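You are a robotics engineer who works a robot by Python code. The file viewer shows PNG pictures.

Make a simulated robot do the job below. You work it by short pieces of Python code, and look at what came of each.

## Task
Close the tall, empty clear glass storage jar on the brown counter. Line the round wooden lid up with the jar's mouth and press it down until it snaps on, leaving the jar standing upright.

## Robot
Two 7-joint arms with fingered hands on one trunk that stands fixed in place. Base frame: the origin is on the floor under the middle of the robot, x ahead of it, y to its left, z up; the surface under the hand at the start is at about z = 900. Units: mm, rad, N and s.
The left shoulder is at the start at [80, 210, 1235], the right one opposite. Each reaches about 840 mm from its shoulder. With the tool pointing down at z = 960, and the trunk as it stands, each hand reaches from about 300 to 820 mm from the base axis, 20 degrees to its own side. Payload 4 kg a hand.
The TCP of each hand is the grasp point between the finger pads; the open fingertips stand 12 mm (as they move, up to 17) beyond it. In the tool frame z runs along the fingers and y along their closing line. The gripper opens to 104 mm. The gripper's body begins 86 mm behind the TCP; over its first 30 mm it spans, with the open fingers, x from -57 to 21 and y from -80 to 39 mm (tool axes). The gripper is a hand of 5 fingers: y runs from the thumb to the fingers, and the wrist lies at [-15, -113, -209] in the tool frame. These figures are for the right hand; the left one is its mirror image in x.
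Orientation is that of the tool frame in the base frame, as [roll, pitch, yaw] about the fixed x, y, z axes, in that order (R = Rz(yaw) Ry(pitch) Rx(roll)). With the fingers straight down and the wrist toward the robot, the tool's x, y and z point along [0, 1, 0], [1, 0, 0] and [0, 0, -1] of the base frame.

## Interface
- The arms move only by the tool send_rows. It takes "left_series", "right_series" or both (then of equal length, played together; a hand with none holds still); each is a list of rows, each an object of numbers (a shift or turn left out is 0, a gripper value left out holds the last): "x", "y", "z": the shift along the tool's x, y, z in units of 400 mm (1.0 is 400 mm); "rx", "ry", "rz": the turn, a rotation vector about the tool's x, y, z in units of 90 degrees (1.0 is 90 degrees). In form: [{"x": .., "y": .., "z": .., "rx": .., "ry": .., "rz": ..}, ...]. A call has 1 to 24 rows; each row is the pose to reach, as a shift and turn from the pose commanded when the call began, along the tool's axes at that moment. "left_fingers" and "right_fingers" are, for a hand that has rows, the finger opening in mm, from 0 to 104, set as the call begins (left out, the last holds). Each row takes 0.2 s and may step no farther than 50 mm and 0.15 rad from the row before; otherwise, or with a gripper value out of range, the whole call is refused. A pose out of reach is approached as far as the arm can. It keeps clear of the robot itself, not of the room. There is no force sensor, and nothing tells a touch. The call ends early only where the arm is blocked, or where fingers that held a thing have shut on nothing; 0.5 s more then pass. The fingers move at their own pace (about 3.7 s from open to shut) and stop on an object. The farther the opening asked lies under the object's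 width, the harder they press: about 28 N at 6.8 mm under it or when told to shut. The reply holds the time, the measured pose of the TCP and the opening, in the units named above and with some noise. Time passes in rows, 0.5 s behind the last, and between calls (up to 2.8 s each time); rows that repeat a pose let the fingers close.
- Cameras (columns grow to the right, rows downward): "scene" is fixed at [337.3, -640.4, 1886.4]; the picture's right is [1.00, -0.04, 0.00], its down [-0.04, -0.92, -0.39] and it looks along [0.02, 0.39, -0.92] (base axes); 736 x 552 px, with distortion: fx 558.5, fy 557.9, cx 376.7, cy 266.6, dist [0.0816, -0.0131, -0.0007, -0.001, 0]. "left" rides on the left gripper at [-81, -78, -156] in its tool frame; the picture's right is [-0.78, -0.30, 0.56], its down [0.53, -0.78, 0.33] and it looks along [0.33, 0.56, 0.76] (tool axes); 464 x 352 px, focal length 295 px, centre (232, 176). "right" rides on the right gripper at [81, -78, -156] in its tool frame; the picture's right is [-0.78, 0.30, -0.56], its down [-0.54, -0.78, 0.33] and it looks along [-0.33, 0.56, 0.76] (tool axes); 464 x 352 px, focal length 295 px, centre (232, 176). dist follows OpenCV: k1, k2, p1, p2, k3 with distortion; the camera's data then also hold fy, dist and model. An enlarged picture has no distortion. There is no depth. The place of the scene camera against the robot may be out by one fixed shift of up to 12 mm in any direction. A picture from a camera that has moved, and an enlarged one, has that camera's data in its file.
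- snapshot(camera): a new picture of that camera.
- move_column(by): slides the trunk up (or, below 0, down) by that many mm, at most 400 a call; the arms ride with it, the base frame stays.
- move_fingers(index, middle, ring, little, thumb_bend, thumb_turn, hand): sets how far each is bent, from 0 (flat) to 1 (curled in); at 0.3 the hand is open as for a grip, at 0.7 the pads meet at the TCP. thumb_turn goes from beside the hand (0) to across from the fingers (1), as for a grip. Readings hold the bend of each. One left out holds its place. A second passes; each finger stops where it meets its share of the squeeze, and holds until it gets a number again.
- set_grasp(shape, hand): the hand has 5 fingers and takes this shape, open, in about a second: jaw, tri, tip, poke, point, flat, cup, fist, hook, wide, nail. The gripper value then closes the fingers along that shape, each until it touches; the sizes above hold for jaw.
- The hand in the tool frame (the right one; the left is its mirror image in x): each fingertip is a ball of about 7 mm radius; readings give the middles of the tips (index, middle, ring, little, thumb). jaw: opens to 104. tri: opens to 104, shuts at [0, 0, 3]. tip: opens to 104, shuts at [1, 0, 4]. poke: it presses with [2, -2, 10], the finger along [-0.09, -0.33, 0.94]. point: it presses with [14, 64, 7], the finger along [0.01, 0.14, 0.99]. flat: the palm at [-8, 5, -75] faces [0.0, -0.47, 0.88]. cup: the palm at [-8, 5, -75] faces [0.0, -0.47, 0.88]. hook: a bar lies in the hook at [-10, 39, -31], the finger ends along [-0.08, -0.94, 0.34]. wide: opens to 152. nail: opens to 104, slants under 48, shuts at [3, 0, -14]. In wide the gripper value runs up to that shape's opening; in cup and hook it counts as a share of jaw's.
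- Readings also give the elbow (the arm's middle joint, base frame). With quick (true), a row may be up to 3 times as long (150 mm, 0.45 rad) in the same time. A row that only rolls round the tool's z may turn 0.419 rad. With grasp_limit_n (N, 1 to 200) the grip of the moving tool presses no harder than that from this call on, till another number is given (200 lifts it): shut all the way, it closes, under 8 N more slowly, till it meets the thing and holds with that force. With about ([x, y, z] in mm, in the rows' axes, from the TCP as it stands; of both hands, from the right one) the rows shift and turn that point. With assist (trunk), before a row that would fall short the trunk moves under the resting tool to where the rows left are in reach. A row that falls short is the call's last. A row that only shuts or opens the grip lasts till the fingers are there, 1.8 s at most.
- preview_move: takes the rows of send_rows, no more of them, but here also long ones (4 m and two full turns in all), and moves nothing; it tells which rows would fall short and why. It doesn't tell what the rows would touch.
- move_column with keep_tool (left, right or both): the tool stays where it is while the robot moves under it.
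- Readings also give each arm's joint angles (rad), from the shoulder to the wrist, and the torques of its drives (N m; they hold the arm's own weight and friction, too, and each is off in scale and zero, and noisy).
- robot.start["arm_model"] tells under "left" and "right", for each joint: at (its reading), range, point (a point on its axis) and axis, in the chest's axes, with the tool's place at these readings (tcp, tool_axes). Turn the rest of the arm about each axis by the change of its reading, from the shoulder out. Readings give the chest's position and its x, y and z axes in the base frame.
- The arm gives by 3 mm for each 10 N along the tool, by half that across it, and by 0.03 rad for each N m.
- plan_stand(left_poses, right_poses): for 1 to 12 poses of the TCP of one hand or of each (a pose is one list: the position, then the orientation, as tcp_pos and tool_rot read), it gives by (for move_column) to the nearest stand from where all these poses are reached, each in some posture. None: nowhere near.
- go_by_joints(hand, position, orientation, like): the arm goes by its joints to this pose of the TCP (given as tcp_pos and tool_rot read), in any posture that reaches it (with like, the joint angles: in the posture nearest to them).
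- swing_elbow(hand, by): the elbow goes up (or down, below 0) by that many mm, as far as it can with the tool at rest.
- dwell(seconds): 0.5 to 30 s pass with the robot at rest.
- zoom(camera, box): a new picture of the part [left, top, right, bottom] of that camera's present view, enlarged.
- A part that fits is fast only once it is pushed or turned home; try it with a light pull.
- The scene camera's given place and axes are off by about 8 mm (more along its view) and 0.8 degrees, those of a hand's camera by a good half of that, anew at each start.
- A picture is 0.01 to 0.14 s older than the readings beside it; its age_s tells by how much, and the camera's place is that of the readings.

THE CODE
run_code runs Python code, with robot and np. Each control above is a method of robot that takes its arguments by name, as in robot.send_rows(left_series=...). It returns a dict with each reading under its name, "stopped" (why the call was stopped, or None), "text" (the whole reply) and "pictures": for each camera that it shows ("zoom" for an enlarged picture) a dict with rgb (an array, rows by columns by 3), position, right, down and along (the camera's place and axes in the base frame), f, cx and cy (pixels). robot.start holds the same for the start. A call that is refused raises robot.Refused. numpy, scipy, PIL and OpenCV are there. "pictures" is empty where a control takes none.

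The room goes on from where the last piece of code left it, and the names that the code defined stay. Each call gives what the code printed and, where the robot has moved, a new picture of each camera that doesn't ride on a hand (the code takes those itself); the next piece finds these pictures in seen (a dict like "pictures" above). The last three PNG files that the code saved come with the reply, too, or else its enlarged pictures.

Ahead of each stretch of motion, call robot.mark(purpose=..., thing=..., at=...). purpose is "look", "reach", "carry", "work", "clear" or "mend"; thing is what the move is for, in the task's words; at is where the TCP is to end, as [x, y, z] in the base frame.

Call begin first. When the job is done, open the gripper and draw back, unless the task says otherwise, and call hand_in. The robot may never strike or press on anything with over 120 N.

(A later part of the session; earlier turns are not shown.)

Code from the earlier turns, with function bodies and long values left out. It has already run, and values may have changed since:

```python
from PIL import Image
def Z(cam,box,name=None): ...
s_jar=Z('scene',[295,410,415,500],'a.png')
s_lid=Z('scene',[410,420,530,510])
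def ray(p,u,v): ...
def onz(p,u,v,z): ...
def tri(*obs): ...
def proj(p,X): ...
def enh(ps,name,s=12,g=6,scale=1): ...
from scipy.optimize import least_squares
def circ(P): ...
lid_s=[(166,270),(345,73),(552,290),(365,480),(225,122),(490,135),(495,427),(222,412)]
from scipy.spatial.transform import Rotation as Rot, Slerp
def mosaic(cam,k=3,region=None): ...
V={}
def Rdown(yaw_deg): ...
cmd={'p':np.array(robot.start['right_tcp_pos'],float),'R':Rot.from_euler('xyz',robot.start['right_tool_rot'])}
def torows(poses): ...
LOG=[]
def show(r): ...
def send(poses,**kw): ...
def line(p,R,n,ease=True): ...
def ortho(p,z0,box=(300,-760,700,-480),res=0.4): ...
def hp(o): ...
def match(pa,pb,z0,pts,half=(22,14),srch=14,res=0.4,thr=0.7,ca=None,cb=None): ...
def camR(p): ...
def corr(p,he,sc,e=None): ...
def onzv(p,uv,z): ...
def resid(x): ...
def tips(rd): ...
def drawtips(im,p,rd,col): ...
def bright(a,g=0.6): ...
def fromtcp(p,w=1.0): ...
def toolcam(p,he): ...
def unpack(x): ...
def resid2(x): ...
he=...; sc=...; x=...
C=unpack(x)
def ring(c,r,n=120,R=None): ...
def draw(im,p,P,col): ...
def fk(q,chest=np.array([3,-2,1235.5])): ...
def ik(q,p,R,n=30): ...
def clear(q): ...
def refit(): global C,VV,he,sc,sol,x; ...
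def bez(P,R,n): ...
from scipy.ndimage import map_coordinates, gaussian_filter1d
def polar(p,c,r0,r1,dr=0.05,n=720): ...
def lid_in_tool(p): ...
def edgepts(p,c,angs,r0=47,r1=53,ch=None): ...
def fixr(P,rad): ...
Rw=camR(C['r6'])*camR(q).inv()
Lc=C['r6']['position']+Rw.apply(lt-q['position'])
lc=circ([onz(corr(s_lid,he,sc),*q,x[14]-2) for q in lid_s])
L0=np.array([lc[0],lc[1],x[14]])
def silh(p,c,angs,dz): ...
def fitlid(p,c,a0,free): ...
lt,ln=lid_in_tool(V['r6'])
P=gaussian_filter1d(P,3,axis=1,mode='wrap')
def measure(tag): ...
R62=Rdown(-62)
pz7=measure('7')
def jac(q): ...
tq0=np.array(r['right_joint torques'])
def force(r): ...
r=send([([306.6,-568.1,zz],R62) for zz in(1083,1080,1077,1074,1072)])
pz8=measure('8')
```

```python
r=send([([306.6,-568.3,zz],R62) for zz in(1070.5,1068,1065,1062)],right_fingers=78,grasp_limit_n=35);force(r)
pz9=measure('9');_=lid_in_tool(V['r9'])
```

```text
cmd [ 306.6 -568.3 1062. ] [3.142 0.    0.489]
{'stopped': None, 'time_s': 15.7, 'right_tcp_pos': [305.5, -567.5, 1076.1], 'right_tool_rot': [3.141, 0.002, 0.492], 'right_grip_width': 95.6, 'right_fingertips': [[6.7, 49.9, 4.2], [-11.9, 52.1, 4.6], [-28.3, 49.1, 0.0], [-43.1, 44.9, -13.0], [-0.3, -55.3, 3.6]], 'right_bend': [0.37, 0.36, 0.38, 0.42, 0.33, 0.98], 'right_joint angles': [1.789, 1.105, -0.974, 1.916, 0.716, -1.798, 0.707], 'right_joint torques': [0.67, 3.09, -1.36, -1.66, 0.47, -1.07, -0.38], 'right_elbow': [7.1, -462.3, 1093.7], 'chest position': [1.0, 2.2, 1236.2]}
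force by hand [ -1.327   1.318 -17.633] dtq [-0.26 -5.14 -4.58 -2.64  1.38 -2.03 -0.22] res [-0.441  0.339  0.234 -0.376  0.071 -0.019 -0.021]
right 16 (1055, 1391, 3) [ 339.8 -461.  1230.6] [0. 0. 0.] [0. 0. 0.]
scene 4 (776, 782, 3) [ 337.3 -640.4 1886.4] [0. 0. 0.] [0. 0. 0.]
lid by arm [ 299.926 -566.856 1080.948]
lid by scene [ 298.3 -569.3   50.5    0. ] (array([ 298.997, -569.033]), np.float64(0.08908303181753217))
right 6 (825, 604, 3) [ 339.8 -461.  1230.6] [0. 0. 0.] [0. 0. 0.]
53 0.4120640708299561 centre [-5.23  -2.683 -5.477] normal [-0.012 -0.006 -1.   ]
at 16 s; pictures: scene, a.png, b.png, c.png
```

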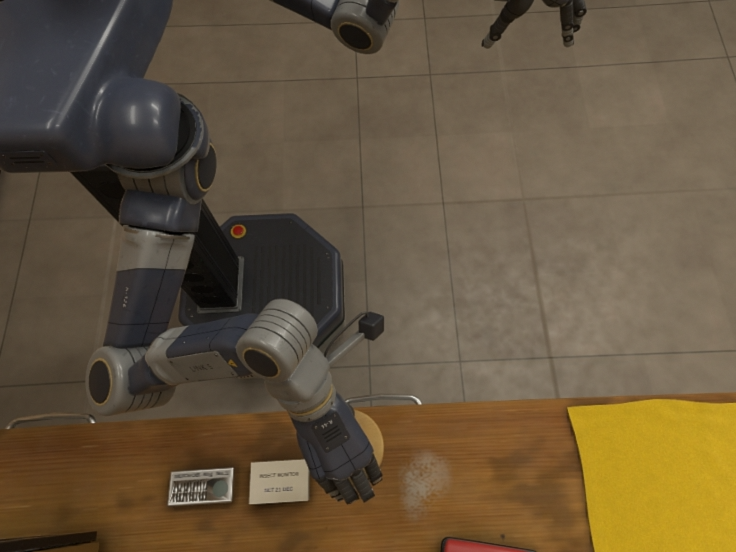

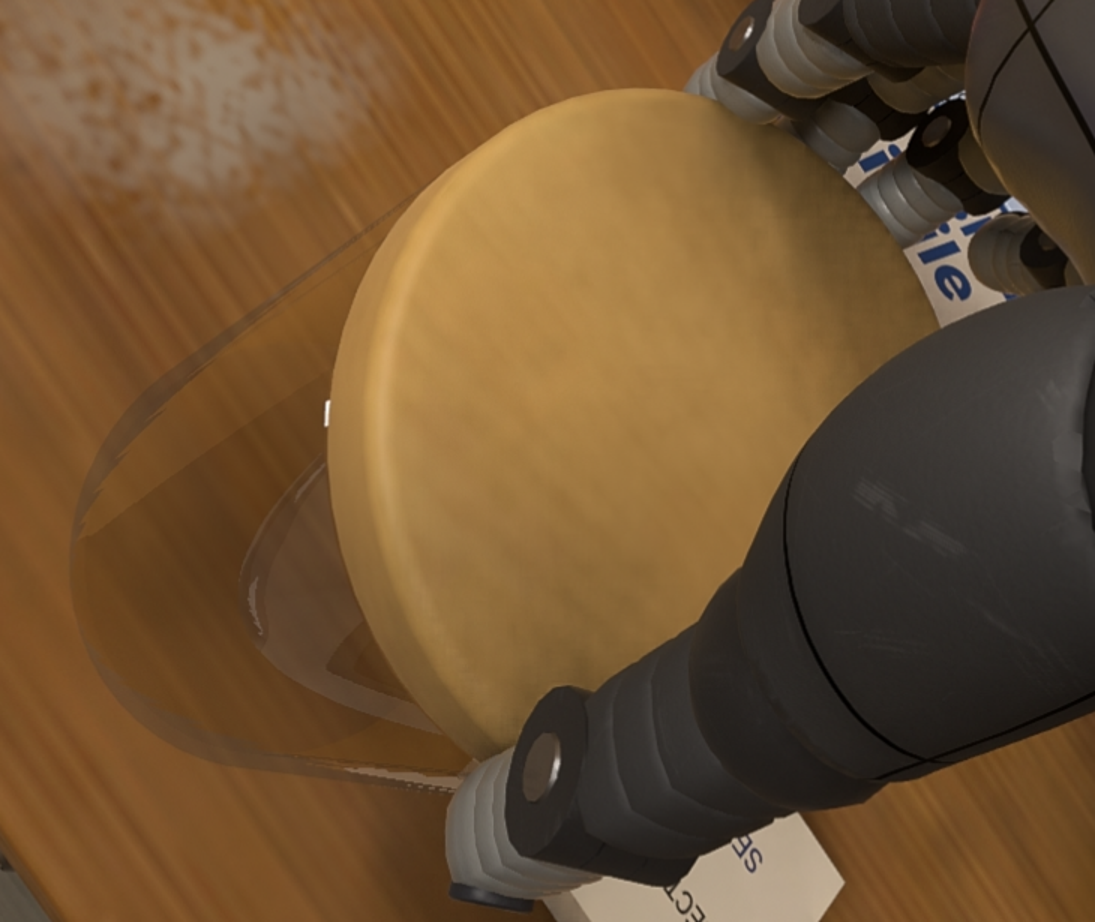

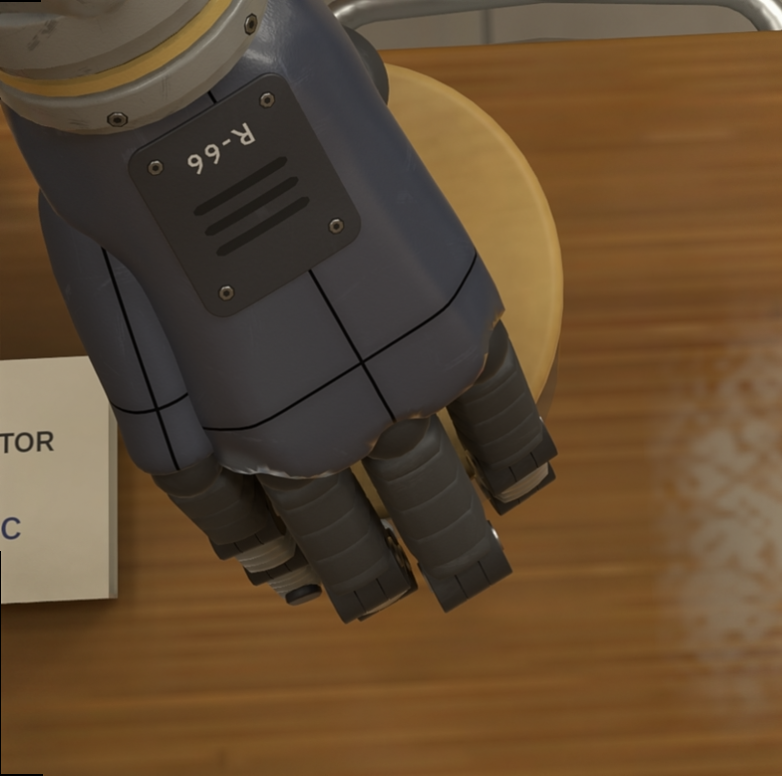

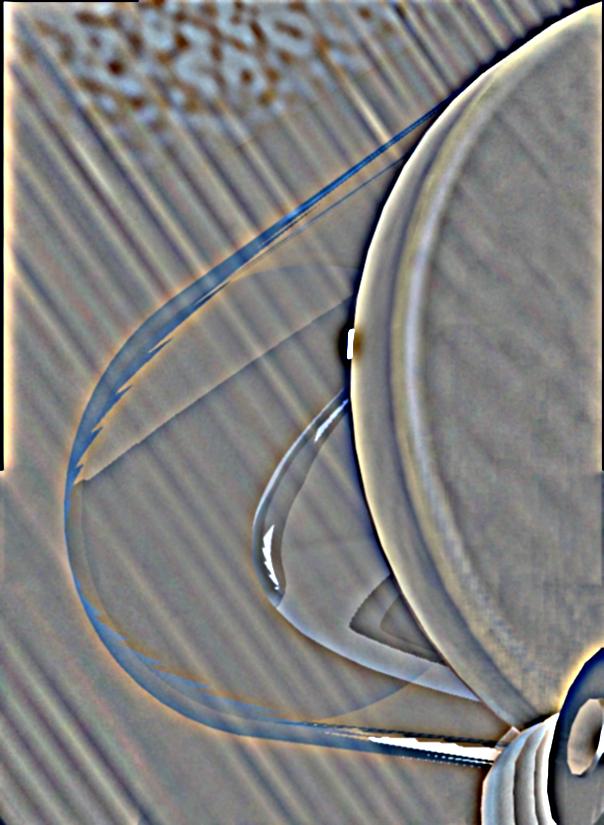

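```python
def hl(pz):
    g=pz['rgb'][300:400,320:375,2].astype(float);j=np.argmax(g.sum(1));row=g[j-3:j+4].mean(0);print('highlight width px',np.clip(row-55,0,None).sum()/(HL-55),row.max())
HL=pz7['rgb'][360:375,315:323,2].mean();print(HL)
r=send([([306.6,-568.3,zz],R62) for zz in(1059,1056,1053,1050)]);force(r)
pz10=measure('10');_=lid_in_tool(V['r10'])
for p_ in(pz8,pz9,pz10):hl(p_)
```

```text
215.44166666666666
cmd [ 306.6 -568.3 1050. ] [3.142 0.    0.489]
{'stopped': None, 'time_s': 16.9, 'right_tcp_pos': [304.0, -565.8, 1068.8], 'right_tool_rot': [3.115, 0.001, 0.484], 'right_grip_width': 96.6, 'right_fingertips': [[7.1, 51.0, 2.4], [-11.9, 53.5, 3.4], [-28.7, 48.8, -0.3], [-43.1, 44.9, -13.0], [1.8, -55.8, 2.8]], 'right_bend': [0.37, 0.35, 0.38, 0.42, 0.33, 0.97], 'right_joint angles': [1.805, 1.072, -0.997, 1.936, 0.675, -1.766, 0.707], 'right_joint torques': [0.97, -0.16, -4.41, -3.64, 1.31, -1.99, -0.44], 'right_elbow': [4.0, -456.3, 1082.7], 'chest position': [-0.0, 2.8, 1236.6]}
force by hand [ -0.229   0.629 -29.243] dtq [ 0.04 -8.39 -7.63 -4.62  2.22 -2.95 -0.28] res [ 0.099  0.412  0.214 -0.359  0.11   0.    -0.002]
right 16 (1055, 1391, 3) [ 339.4 -458.1 1222.1] [0. 0. 0.] [0. 0. 0.]
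scene 4 (776, 782, 3) [ 337.3 -640.4 1886.4] [0. 0. 0.] [0. 0. 0.]
lid by arm [ 298.369 -565.004 1073.559]
lid by scene [ 298.1 -568.9   50.8    0. ] (array([ 299.088, -568.428]), np.float64(0.12241735843592999))
right 6 (825, 604, 3) [ 339.4 -458.1 1222.1] [0. 0. 0.] [0. 0. 0.]
41 1.1989978396439938 centre [-7.099  0.501 -6.434] normal [-0.152 -0.068 -0.986]
highlight width px 8.330575568928033 207.85714285714286
highlight width px 5.592597814069794 224.42857142857142
highlight width px 0.026489378278709813 57.5
at 17 s; pictures: scene, a.png, b.png, c.png
```

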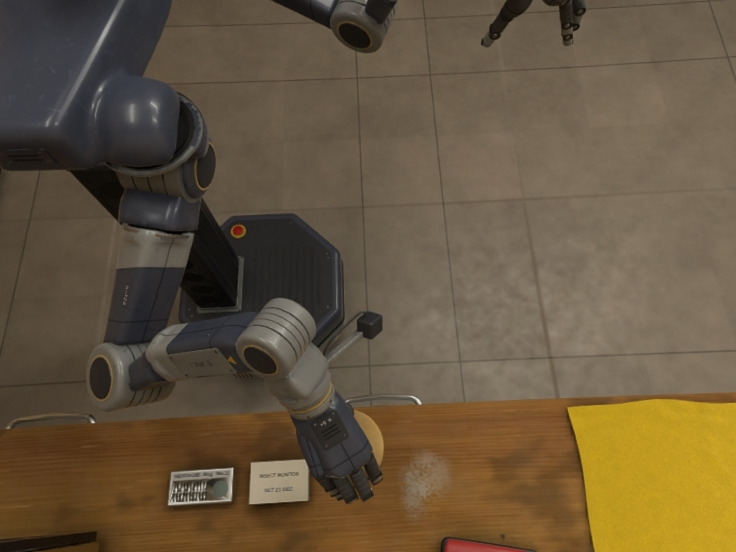

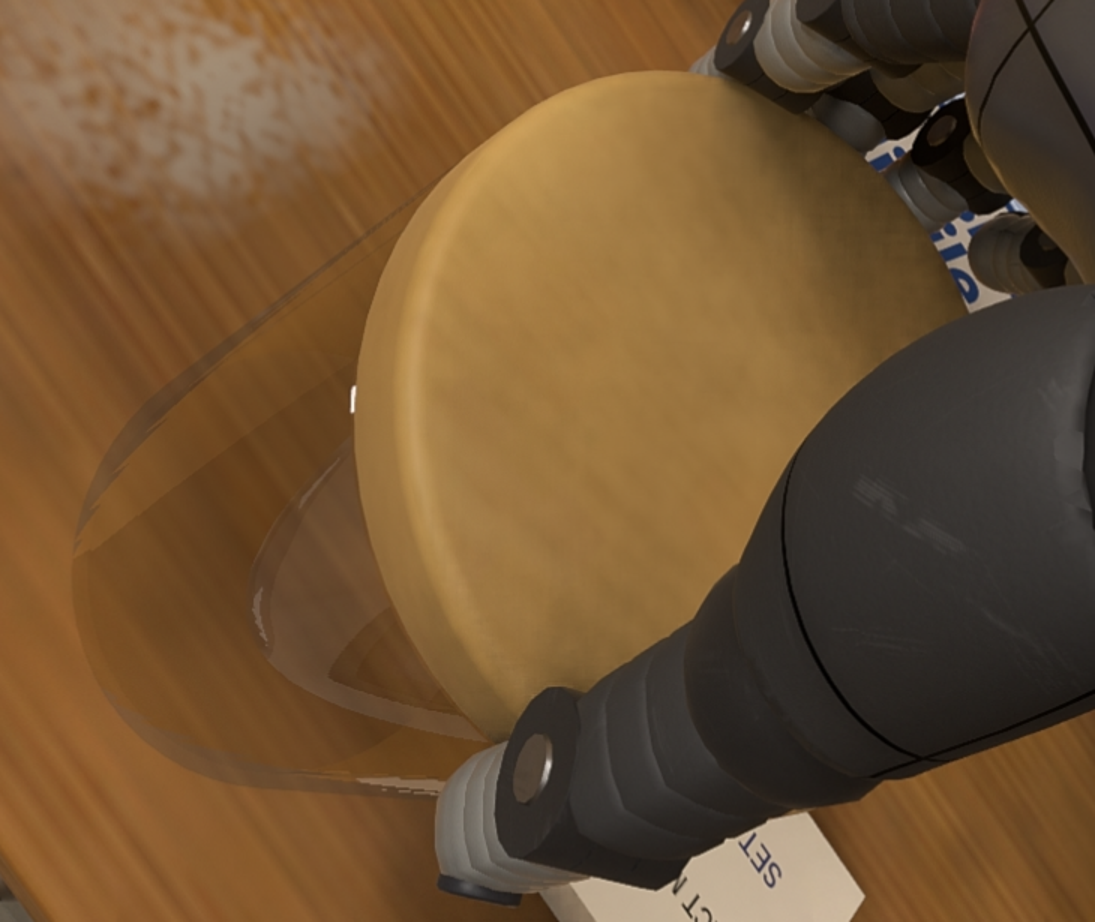

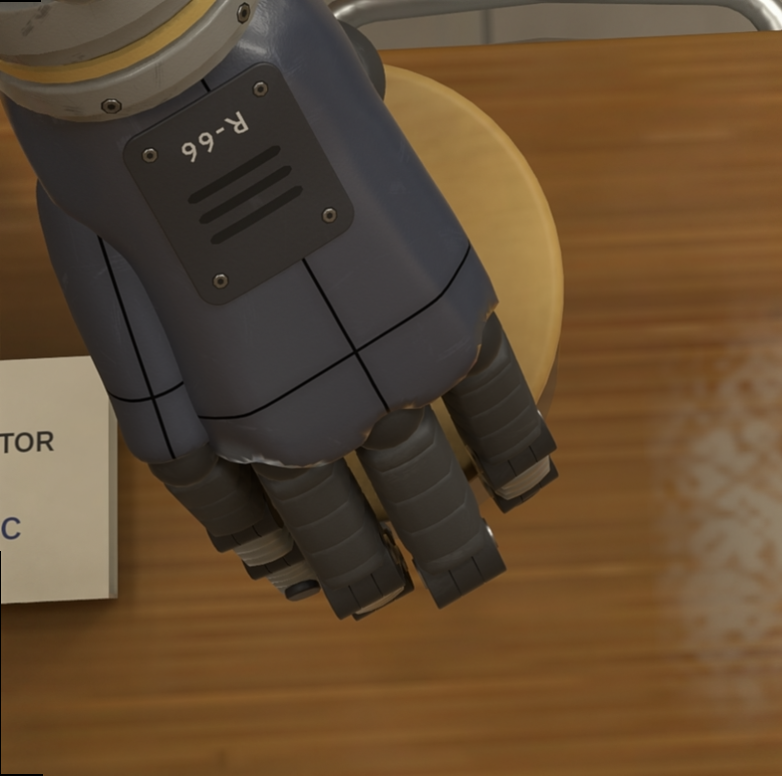

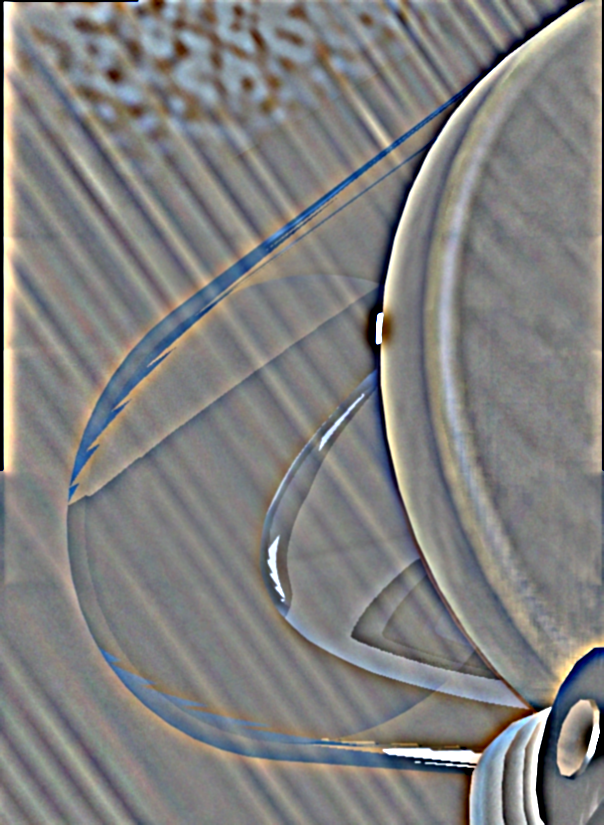

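```python
grid2=[(x_,y_) for x_ in range(380,600,16) for y_ in range(-505,-690,-14)]
def register(k):
    p=corr(fromtcp(V[k],0.5),he,sc)
    for it in range(2):
        ms=match(V['r6'],V[k],x[13],grid2,ca=C['r6'],cb=p,srch=6,thr=0.8)
        P=onzv(C['r6'],[m[0] for m in ms],x[13]);uv=np.array([m[1] for m in ms])
        def mk(e):
            q=dict(p);q['position']=p['position']+e[:3];q['right'],q['down'],q['along']=(Rot.from_rotvec(e[3:]/1000)*camR(p)).as_matrix().T;return q
        s=least_squares(lambda e:np.r_[(proj(mk(e),P)-uv).ravel()/0.2,e/[3,3,3,5,5,5]],np.zeros(6),loss='cauchy');p=mk(s.x)
    print(k,len(ms),p['position'],np.median(np.abs(s.fun)));return p
CR={}
for k,zt in(('r7',1092),('r8',1082),('r9',1081),('r10',1081)):
    CR[k]=register(k)
    for fr in(3,5):fitlid(CR[k],np.array([299.2,-567.5,zt]),70,fr)
a=Z('right',[135,222,175,252]);b=Z('right',[150,270,215,320]);c=Z('right',[150,170,205,212])
Image.fromarray(bright(np.hstack([a['rgb'],b['rgb'],c['rgb']]),0.7)).save('a.png')
```

```text
r7 123 [ 342.3   -465.537 1244.656] 0.4413131954792959
[ 299.117 -566.966 1093.437] [-0.083  0.534  1.437] 0.06063283800642694
[ 298.956 -567.63  1091.533] [-0.244 -0.13  -0.467 -0.018  0.022] 0.03339793219610954
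r8 123 [ 342.081 -465.953 1233.865] 0.34795962089702925
[ 298.667 -567.417 1083.239] [-0.533  0.083  1.239] 0.07176100003066921
[ 298.615 -568.162 1081.294] [-0.585 -0.662 -0.706 -0.008  0.024] 0.02111828127168991
r9 123 [ 341.929 -465.116 1231.939] 0.3379557606376693
[ 298.642 -567.059 1082.261] [-0.558  0.441  1.261] 0.07070783149811888
[ 298.651 -567.721 1080.636] [-0.549 -0.221 -0.364 -0.002  0.019] 0.03631377016955639
r10 122 [ 339.795 -461.715 1223.352] 0.4433630856073023
[ 298.501 -567.658 1081.478] [-0.699 -0.158  0.478] 0.09526355828736399
[ 298.596 -568.168 1080.488] [-0.604 -0.668 -0.512  0.005  0.011] 0.033695949151656635
None (352, 464, 3) {'f': 3423.7, 'cx': 1125.2, 'cy': -531.6}
None (352, 464, 3) {'f': 2077.8, 'cx': 580.5, 'cy': -661.8}
None (352, 464, 3) {'f': 2473.6, 'cx': 688.8, 'cy': 50.3}
at 17 s; pictures: a.png
```

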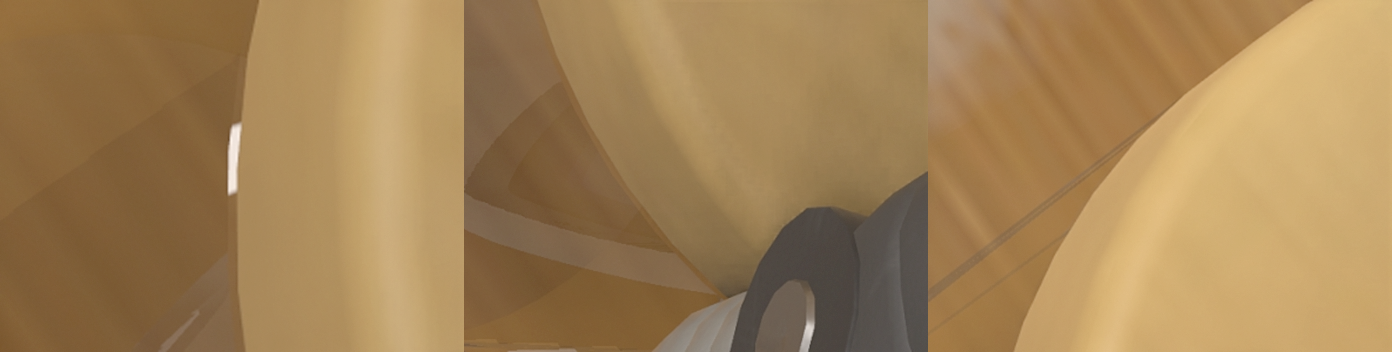

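```python
robot.mark(purpose='work',thing='round wooden lid',at=[305,-568,1077])
r=send([([306.6,-568.3,zz],R62) for zz in(1056,1062,1066)]);force(r)
r=send([([306,-568.8,zz],R62) for zz in(1066.3,1066.7,1067.5,1071,1075.5)],right_fingers=112);force(r)
pz11=measure('11')
a=Z('right',[130,222,170,252]);b=Z('right',[150,270,215,320]);c=Z('right',[150,170,205,212])
Image.fromarray(bright(np.hstack([a['rgb'],b['rgb'],c['rgb']]),0.7)).save('c.png')
CR['r11']=register('r11')
for fr in(3,5):fitlid(CR['r11'],np.array([299.2,-567.5,1081]),70,fr)
```

```text
cmd [ 306.6 -568.3 1066. ] [3.142 0.    0.489]
{'stopped': None, 'time_s': 17.9, 'right_tcp_pos': [305.6, -568.7, 1071.2], 'right_tool_rot': [3.13, -0.001, 0.489], 'right_grip_width': 96.7, 'right_fingertips': [[7.1, 51.0, 2.4], [-11.9, 52.4, 4.4], [-28.7, 48.8, -0.3], [-43.1, 44.9, -13.0], [1.8, -55.8, 2.8]], 'right_bend': [0.37, 0.35, 0.38, 0.42, 0.33, 0.97], 'right_joint angles': [1.801, 1.098, -0.99, 1.932, 0.707, -1.784, 0.716], 'right_joint torques': [0.6, 6.72, 2.01, 0.41, -0.29, 0.17, -0.2], 'right_elbow': [3.7, -461.7, 1090.1], 'chest position': [1.7, -2.0, 1234.2]}
force by hand [-0.991  1.789 -4.507] dtq [-0.33 -1.51 -1.21 -0.57  0.62 -0.79 -0.04] res [-0.283  0.076  0.214 -0.24   0.03  -0.047  0.027]
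cmd [ 306.  -568.8 1075.5] [3.142 0.    0.489]
{'stopped': None, 'time_s': 20.4, 'right_tcp_pos': [305.5, -568.6, 1076.5], 'right_tool_rot': [-3.141, 0.0, 0.488], 'right_grip_width': 112.3, 'right_fingertips': [[6.6, 62.9, 0.9], [-11.9, 63.3, 2.3], [-27.6, 63.2, -2.0], [-43.2, 61.1, -21.8], [-0.4, -63.1, 0.1]], 'right_bend': [0.28, 0.28, 0.28, 0.26, 0.38, 0.97], 'right_joint angles': [1.789, 1.119, -0.967, 1.922, 0.731, -1.808, 0.716], 'right_joint torques': [0.76, 8.22, 3.18, 0.71, -0.83, 0.8, -0.19], 'right_elbow': [6.9, -464.1, 1092.3], 'chest position': [3.1, -2.7, 1235.0]}
force by hand [-0.4    0.192 -0.562] dtq [-0.17 -0.01 -0.04 -0.27  0.08 -0.16 -0.03] res [-0.27   0.174  0.127 -0.205  0.035 -0.013 -0.011]
right 16 (1055, 1391, 3) [ 340.2 -463.  1231.9] [0. 0. 0.] [0. 0. 0.]
scene 4 (776, 782, 3) [ 337.3 -640.4 1886.4] [0. 0. 0.] [0. 0. 0.]
lid by arm [ 299.923 -567.944 1081.343]
lid by scene [ 298.2 -570.1   50.4    0. ] (array([ 298.774, -569.81 ]), np.float64(0.07544065901524839))
right 6 (825, 604, 3) [ 340.2 -463.  1231.9] [0. 0. 0.] [0. 0. 0.]
None (352, 464, 3) {'f': 3423.7, 'cx': 1183.2, 'cy': -531.6}
None (352, 464, 3) {'f': 2077.8, 'cx': 580.5, 'cy': -661.8}
None (352, 464, 3) {'f': 2473.6, 'cx': 688.8, 'cy': 50.3}
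r11 123 [ 342.389 -466.997 1233.497] 0.38613548369383466
[ 298.387 -568.087 1081.699] [-0.813 -0.587  0.699] 0.07386231258377052
[ 298.446 -568.539 1080.585] [-0.754 -1.039 -0.415  0.004  0.014] 0.028553516996915107
at 20 s; pictures: scene, a.png, b.png, c.png
```

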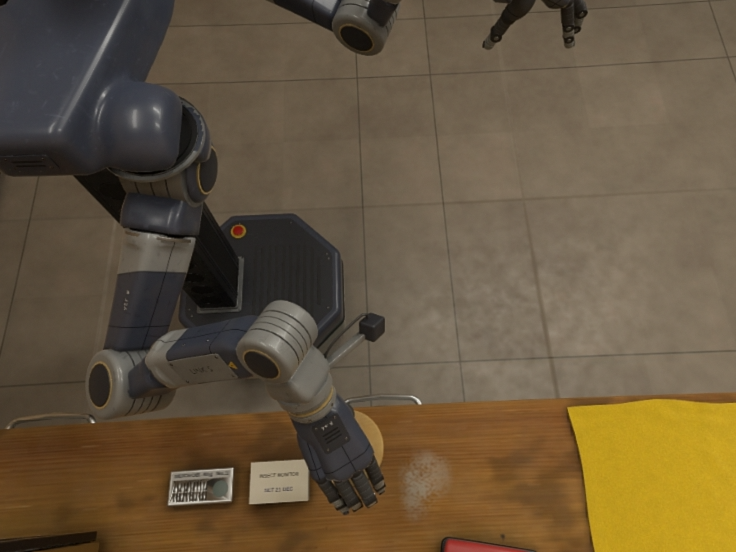

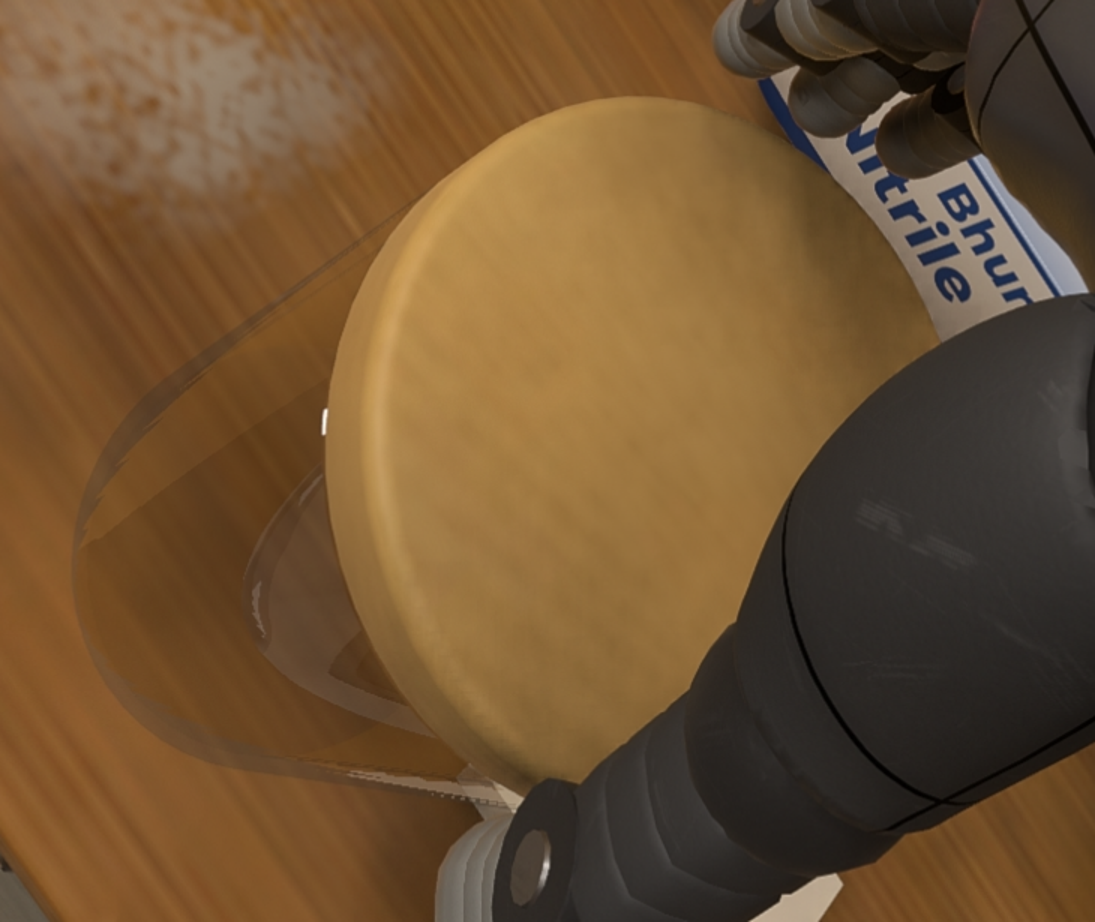

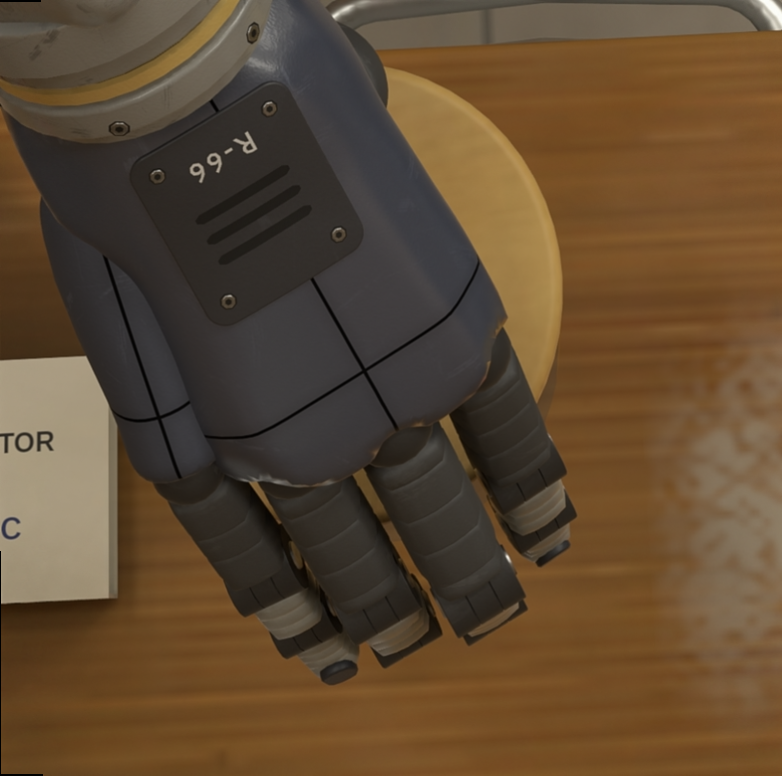

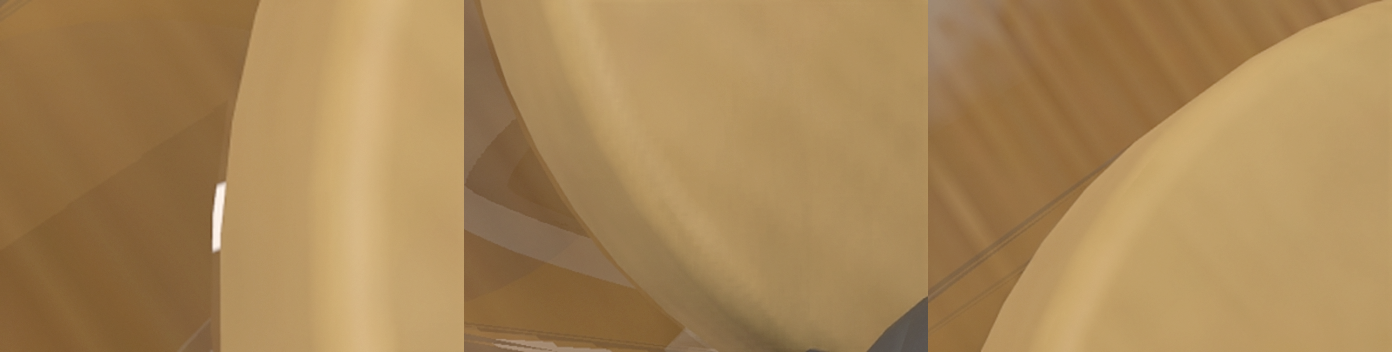

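```python
robot.mark(purpose='work',thing='round wooden lid',at=[305,-568,1085])
r=send([(cmd['p'],R62)],right_fingers=85,grasp_limit_n=18);force(r)
pa=mosaic('right',5,(80,170,200,335))
r=send([([306,-568.8,zz],R62) for zz in(1078,1081,1084,1086)]);force(r)
pz12=measure('12')
a=Z('right',[130,222,170,252]);b=Z('right',[150,270,215,320]);c=Z('right',[150,170,205,212])
Image.fromarray(bright(np.hstack([a['rgb'],b['rgb'],c['rgb']]),0.7)).save('c.png')
Image.fromarray(np.hstack([pa['rgb'],pz12['rgb']])).save('a.png')
CR['r12']=register('r12')
for fr in(3,5):fitlid(CR['r12'],np.array([299.2,-567.5,r['right_tcp_pos'][2]+5]),70,fr)
```

```text
cmd [ 306.  -568.8 1075.5] [3.142 0.    0.489]
{'stopped': None, 'time_s': 21.7, 'right_tcp_pos': [305.4, -568.7, 1077.0], 'right_tool_rot': [-3.136, 0.002, 0.489], 'right_grip_width': 95.0, 'right_fingertips': [[6.3, 49.2, 4.3], [-11.5, 50.3, 4.6], [-28.2, 47.4, -0.1], [-42.8, 45.3, -12.9], [0.8, -56.8, 1.8]], 'right_bend': [0.38, 0.36, 0.39, 0.43, 0.34, 0.98], 'right_joint angles': [1.785, 1.122, -0.965, 1.916, 0.735, -1.812, 0.716], 'right_joint torques': [0.45, 8.32, 2.98, 0.61, -0.64, 0.78, -0.2], 'right_elbow': [7.6, -465.1, 1095.0], 'chest position': [3.2, -2.6, 1235.0]}
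force by hand [-0.147  0.681 -1.079] dtq [-0.48  0.09 -0.24 -0.37  0.27 -0.18 -0.04] res [-0.38   0.514  0.13  -0.359  0.073 -0.007 -0.029]
right 6 (825, 604, 3) [ 342.4 -463.6 1233.4] [0. 0. 0.] [0. 0. 0.]
cmd [ 306.  -568.8 1086. ] [3.142 0.    0.489]
{'stopped': None, 'time_s': 23.0, 'right_tcp_pos': [304.0, -569.1, 1086.0], 'right_tool_rot': [-3.14, -0.001, 0.489], 'right_grip_width': 90.5, 'right_fingertips': [[6.3, 49.2, 4.3], [-11.5, 50.3, 4.6], [-27.8, 47.5, 0.8], [-42.8, 45.3, -12.9], [-0.5, -56.8, 1.7]], 'right_bend': [0.38, 0.36, 0.39, 0.43, 0.33, 0.98], 'right_joint angles': [1.775, 1.147, -0.939, 1.915, 0.754, -1.833, 0.716], 'right_joint torques': [0.5, 8.55, 3.66, 0.63, -0.86, 0.86, -0.11], 'right_elbow': [11.1, -470.0, 1099.3], 'chest position': [3.2, -2.9, 1235.0]}
force by hand [-0.23   0.259  0.52 ] dtq [-0.43  0.32  0.44 -0.35  0.05 -0.1   0.05] res [-0.454  0.192  0.329 -0.451  0.049 -0.085  0.052]
right 16 (1055, 1391, 3) [ 340.  -464.2 1243.2] [0. 0. 0.] [0. 0. 0.]
scene 4 (776, 782, 3) [ 337.3 -640.4 1886.4] [0. 0. 0.] [0. 0. 0.]
lid by arm [ 298.42  -568.456 1090.841]
lid by scene [ 297.  -570.4   51.1    0.1] (array([ 298.294, -569.83 ]), np.float64(0.1525048864038551))
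right 6 (825, 604, 3) [ 340.  -464.2 1243.2] [0. 0. 0.] [0. 0. 0.]
None (352, 464, 3) {'f': 3423.7, 'cx': 1183.2, 'cy': -531.6}
None (352, 464, 3) {'f': 2077.8, 'cx': 580.5, 'cy': -661.8}
None (352, 464, 3) {'f': 2473.6, 'cx': 688.8, 'cy': 50.3}
r12 123 [ 341.734 -466.994 1244.16 ] 0.3416715924475966
[ 297.847 -567.814 1091.917] [-1.353 -0.314  0.917] 0.07875228778468113
[ 297.591 -568.206 1090.554] [-1.609 -0.706 -0.446 -0.031  0.012] 0.028389496241317147
at 23 s; pictures: scene, b.png, c.png, a.png
```

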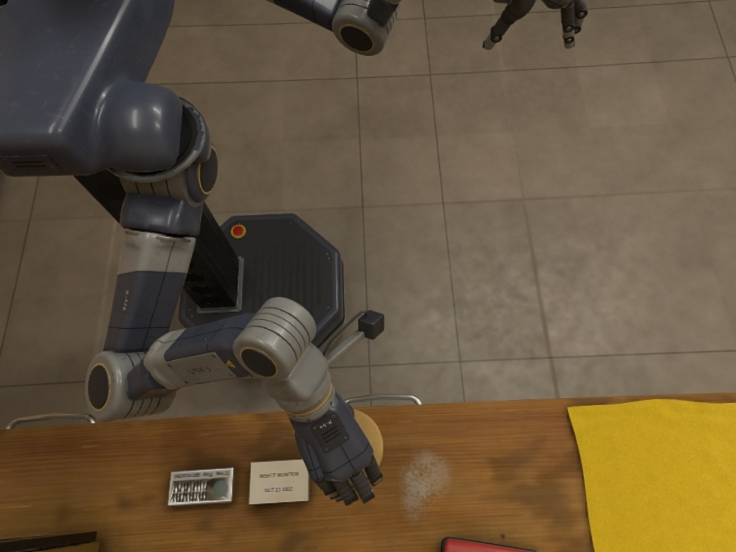

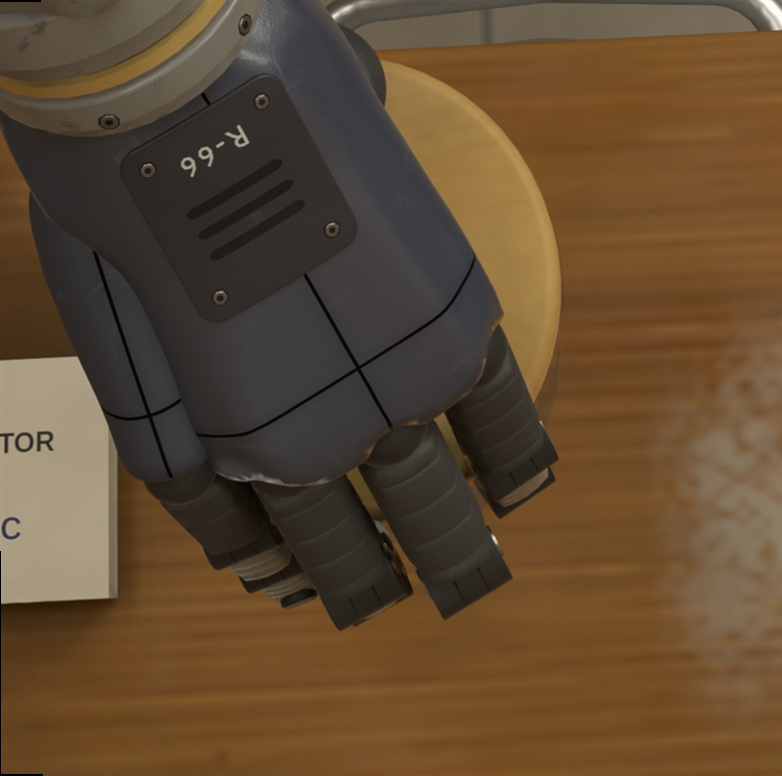

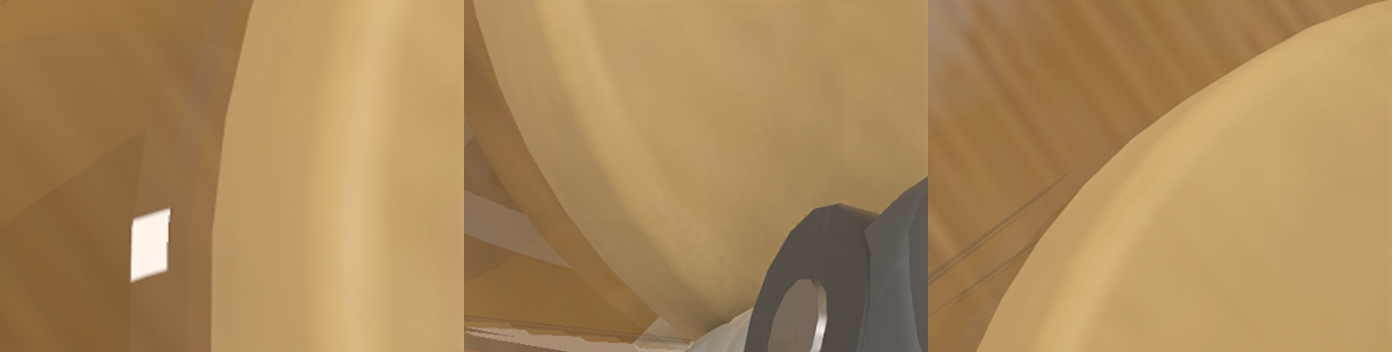

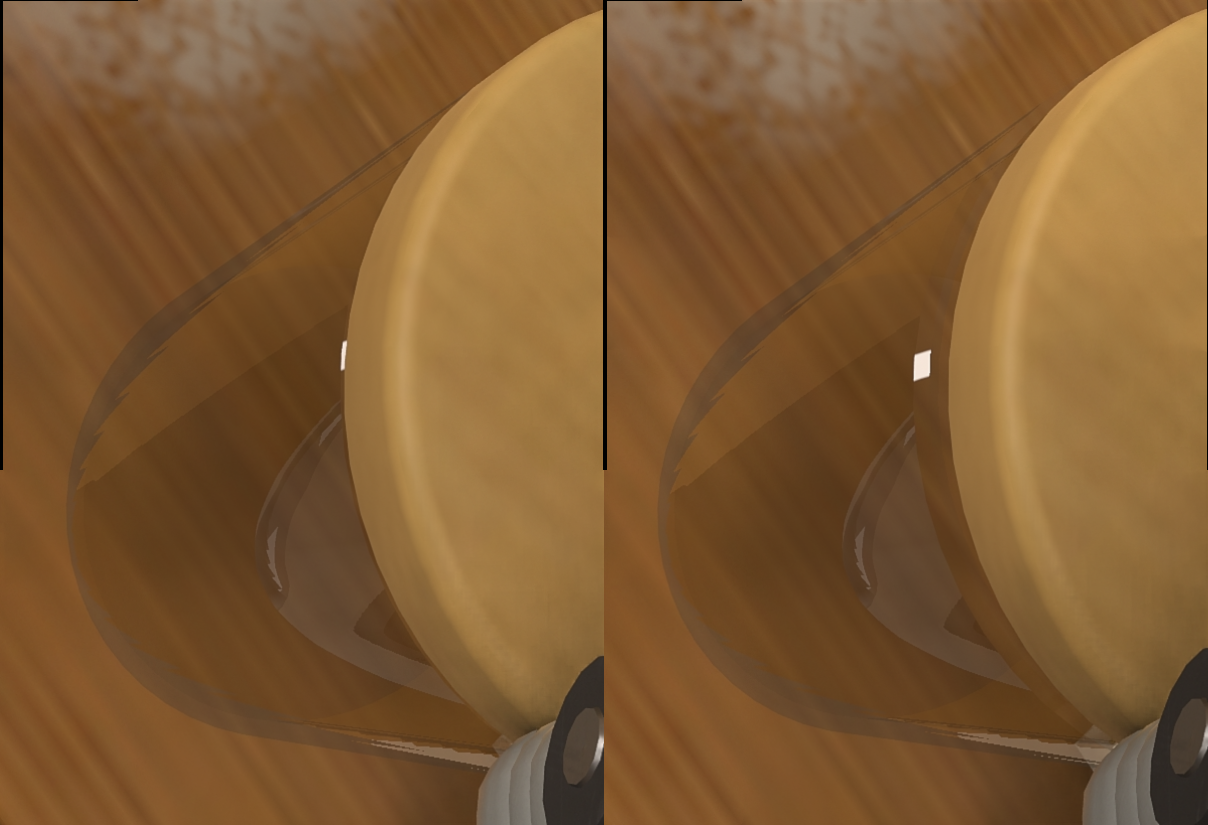

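```python
for p_,R_,rd in LOG[5:]:
    A=np.array(rd['chest axes']).T;cp=np.array(rd['chest position'])
    loc=A.T@(np.array(rd['right_tcp_pos'])-cp)
    print(p_,rd['right_tcp_pos'],'fk',fk(rd['right_joint angles'])[0]-p_,'chest z axis',A[:,2],cp,'in chest',loc-p_+[3,-2,1235])
print(jac(r['right_joint angles'])[2])
print(r['text'])
```

```text
[ 305.  -568.2 1094. ] [301.7, -567.6, 1095.1] fk [-4.552  2.884  2.061] chest z axis [ 0.002 -0.002  1.   ] [   3.    -3.9 1235.9] in chest [-3.018  2.247  1.812]
[ 307. -568. 1086.] [305.6, -567.2, 1087.5] fk [-4.225  2.626  3.033] chest z axis [ 0.002 -0.002  1.   ] [   3.2   -3.9 1235.9] in chest [-1.274  2.418  2.336]
[ 306.6 -568.1 1072. ] [304.2, -565.8, 1077.2] fk [-3.68  1.45  5.71] chest z axis [ 0.002 -0.001  1.   ] [   2.2   -1.5 1236.1] in chest [-1.33   1.641  5.178]
[ 306.6 -568.3 1062. ] [305.5, -567.5, 1076.1] fk [-2.547  0.117 11.845] chest z axis [0.001 0.001 1.   ] [   1.     2.2 1236.2] in chest [ 0.987 -3.238 12.49 ]
[ 306.6 -568.3 1050. ] [304.0, -565.8, 1068.8] fk [-1.581 -1.135 16.536] chest z axis [0.    0.003 1.   ] [  -0.     2.8 1236.6] in chest [ 0.4   -1.83  15.608]
[ 306.6 -568.3 1066. ] [305.6, -568.7, 1071.2] fk [-2.429  1.402  5.718] chest z axis [ 0.002 -0.001  1.   ] [   1.7   -2.  1234.2] in chest [ 0.634 -0.533  7.083]
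[ 306.  -568.8 1075.5] [305.5, -568.6, 1076.5] fk [-2.637  2.515  3.382] chest z axis [ 0.002 -0.002  1.   ] [   3.1   -2.7 1235. ] in chest [-0.267  0.615  2.654]
[ 306.  -568.8 1075.5] [305.4, -568.7, 1077.0] fk [-2.338  2.499  3.391] chest z axis [ 0.002 -0.002  1.   ] [   3.2   -2.6 1235. ] in chest [-0.468  0.431  3.097]
[ 306.  -568.8 1086. ] [304.0, -569.1, 1086.0] fk [-2.972  2.779  4.019] chest z axis [ 0.002 -0.002  1.   ] [   3.2   -2.9 1235. ] in chest [-1.872  0.317  1.738]
[ 0.     0.304  0.265  0.123 -0.066  0.093  0.009]
time_s: 23.0
left_tcp_pos: [591.4, -17.2, 1221.1]
left_tool_rot: [-3.14, -0.002, 1.57]
left_grip_width: 103.6
left_shape: jaw
left_bend: [0.3, 0.3, 0.3, 0.3, 0.3, 0.97]
left_fingertips: [[-5.8, 57.3, 3.2], [11.0, 58.8, 4.5], [28.0, 59.5, -0.5], [42.8, 56.9, -18.7], [0.8, -58.6, 1.8]]
left_joint angles: [-0.407, 1.438, -0.143, 1.105, -0.143, -1.951, 0.374]
left_joint torques: [0.11, 15.25, 1.95, 3.33, -0.37, 0.56, -0.39]
left_elbow: [351.5, 96.5, 1176.9]
right_tcp_pos: [304.0, -569.1, 1086.0]
right_tool_rot: [-3.14, -0.001, 0.489]
right_grip_width: 90.5
right_shape: wide
right_bend: [0.38, 0.36, 0.39, 0.43, 0.33, 0.98]
right_fingertips: [[6.3, 49.2, 4.3], [-11.5, 50.3, 4.6], [-27.8, 47.5, 0.8], [-42.8, 45.3, -12.9], [-0.5, -56.8, 1.7]]
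right_joint angles: [1.775, 1.147, -0.939, 1.915, 0.754, -1.833, 0.716]
right_joint torques: [0.5, 8.55, 3.66, 0.63, -0.86, 0.86, -0.11]
right_elbow: [11.1, -470.0, 1099.3]
right joints allow a turn about the tool's z of: [1.222, -2.618]
trunk travel left (down, up): [-610.0, 230.0]
chest position: [3.2, -2.9, 1235.0]
chest axes: [[1.0, 0.0, -0.0022], [0.0, 1.0, 0.0019], [0.0022, -0.0019, 1.0]]
at 23 s; pictures: none, as the robot has not moved
```

```python
robot.mark(purpose='work',thing='round wooden lid',at=[305,-569,1077])
r=send([([306.5,-568.8,zz],R62) for zz in(1094,1101,1101,1094,1088,1084,1080,1076,1073)]);force(r)
pz13=measure('13')
a=Z('right',[130,222,170,252]);b=Z('right',[150,270,215,320]);c=Z('right',[150,170,205,212])
Image.fromarray(bright(np.hstack([a['rgb'],b['rgb'],c['rgb']]),0.7)).save('c.png')
CR['r13']=register('r13')
for fr in(3,5):fitlid(CR['r13'],np.array([299.2,-567.5,1081]),70,fr)
```

```text
cmd [ 306.5 -568.8 1073. ] [3.142 0.    0.489]
{'stopped': None, 'time_s': 25.1, 'right_tcp_pos': [305.9, -569.0, 1077.6], 'right_tool_rot': [3.142, -0.001, 0.489], 'right_grip_width': 90.5, 'right_fingertips': [[6.3, 49.2, 4.3], [-10.8, 52.6, 4.6], [-28.1, 48.0, 0.7], [-43.0, 43.6, -13.2], [-0.5, -56.8, 1.7]], 'right_bend': [0.38, 0.36, 0.39, 0.43, 0.33, 0.98], 'right_joint angles': [1.789, 1.119, -0.967, 1.92, 0.73, -1.805, 0.714], 'right_joint torques': [1.11, 6.35, 1.48, 0.05, -0.39, 0.13, -0.28], 'right_elbow': [3.4, -462.3, 1095.6], 'chest position': [2.7, -1.4, 1235.2]}
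force by hand [-0.961  0.616 -6.521] dtq [ 0.18 -1.88 -1.74 -0.93  0.52 -0.83 -0.12] res [-0.026  0.142  0.055 -0.12   0.041  0.021 -0.029]
right 16 (1055, 1391, 3) [ 340.6 -463.3 1232.3] [0. 0. 0.] [0. 0. 0.]
scene 4 (776, 782, 3) [ 337.3 -640.4 1886.4] [0. 0. 0.] [0. 0. 0.]
lid by arm [ 300.317 -568.351 1082.438]
lid by scene [ 297.9 -570.6   50.6    0.1] (array([ 298.679, -570.211]), np.float64(0.10262100989621797))
right 6 (825, 604, 3) [ 340.6 -463.3 1232.3] [0. 0. 0.] [0. 0. 0.]
None (352, 464, 3) {'f': 3423.7, 'cx': 1183.2, 'cy': -531.6}
None (352, 464, 3) {'f': 2077.8, 'cx': 580.5, 'cy': -661.8}
None (352, 464, 3) {'f': 2473.6, 'cx': 688.8, 'cy': 50.3}
r13 122 [ 342.367 -467.034 1234.403] 0.2908882148354053
[ 298.442 -568.31  1082.518] [-0.758 -0.81   1.518] 0.07718633186258472
[ 298.167 -569.102 1080.145] [-1.033 -1.602 -0.855 -0.03   0.033] 0.057265704400180084
at 25 s; pictures: scene, a.png, b.png, c.png
```

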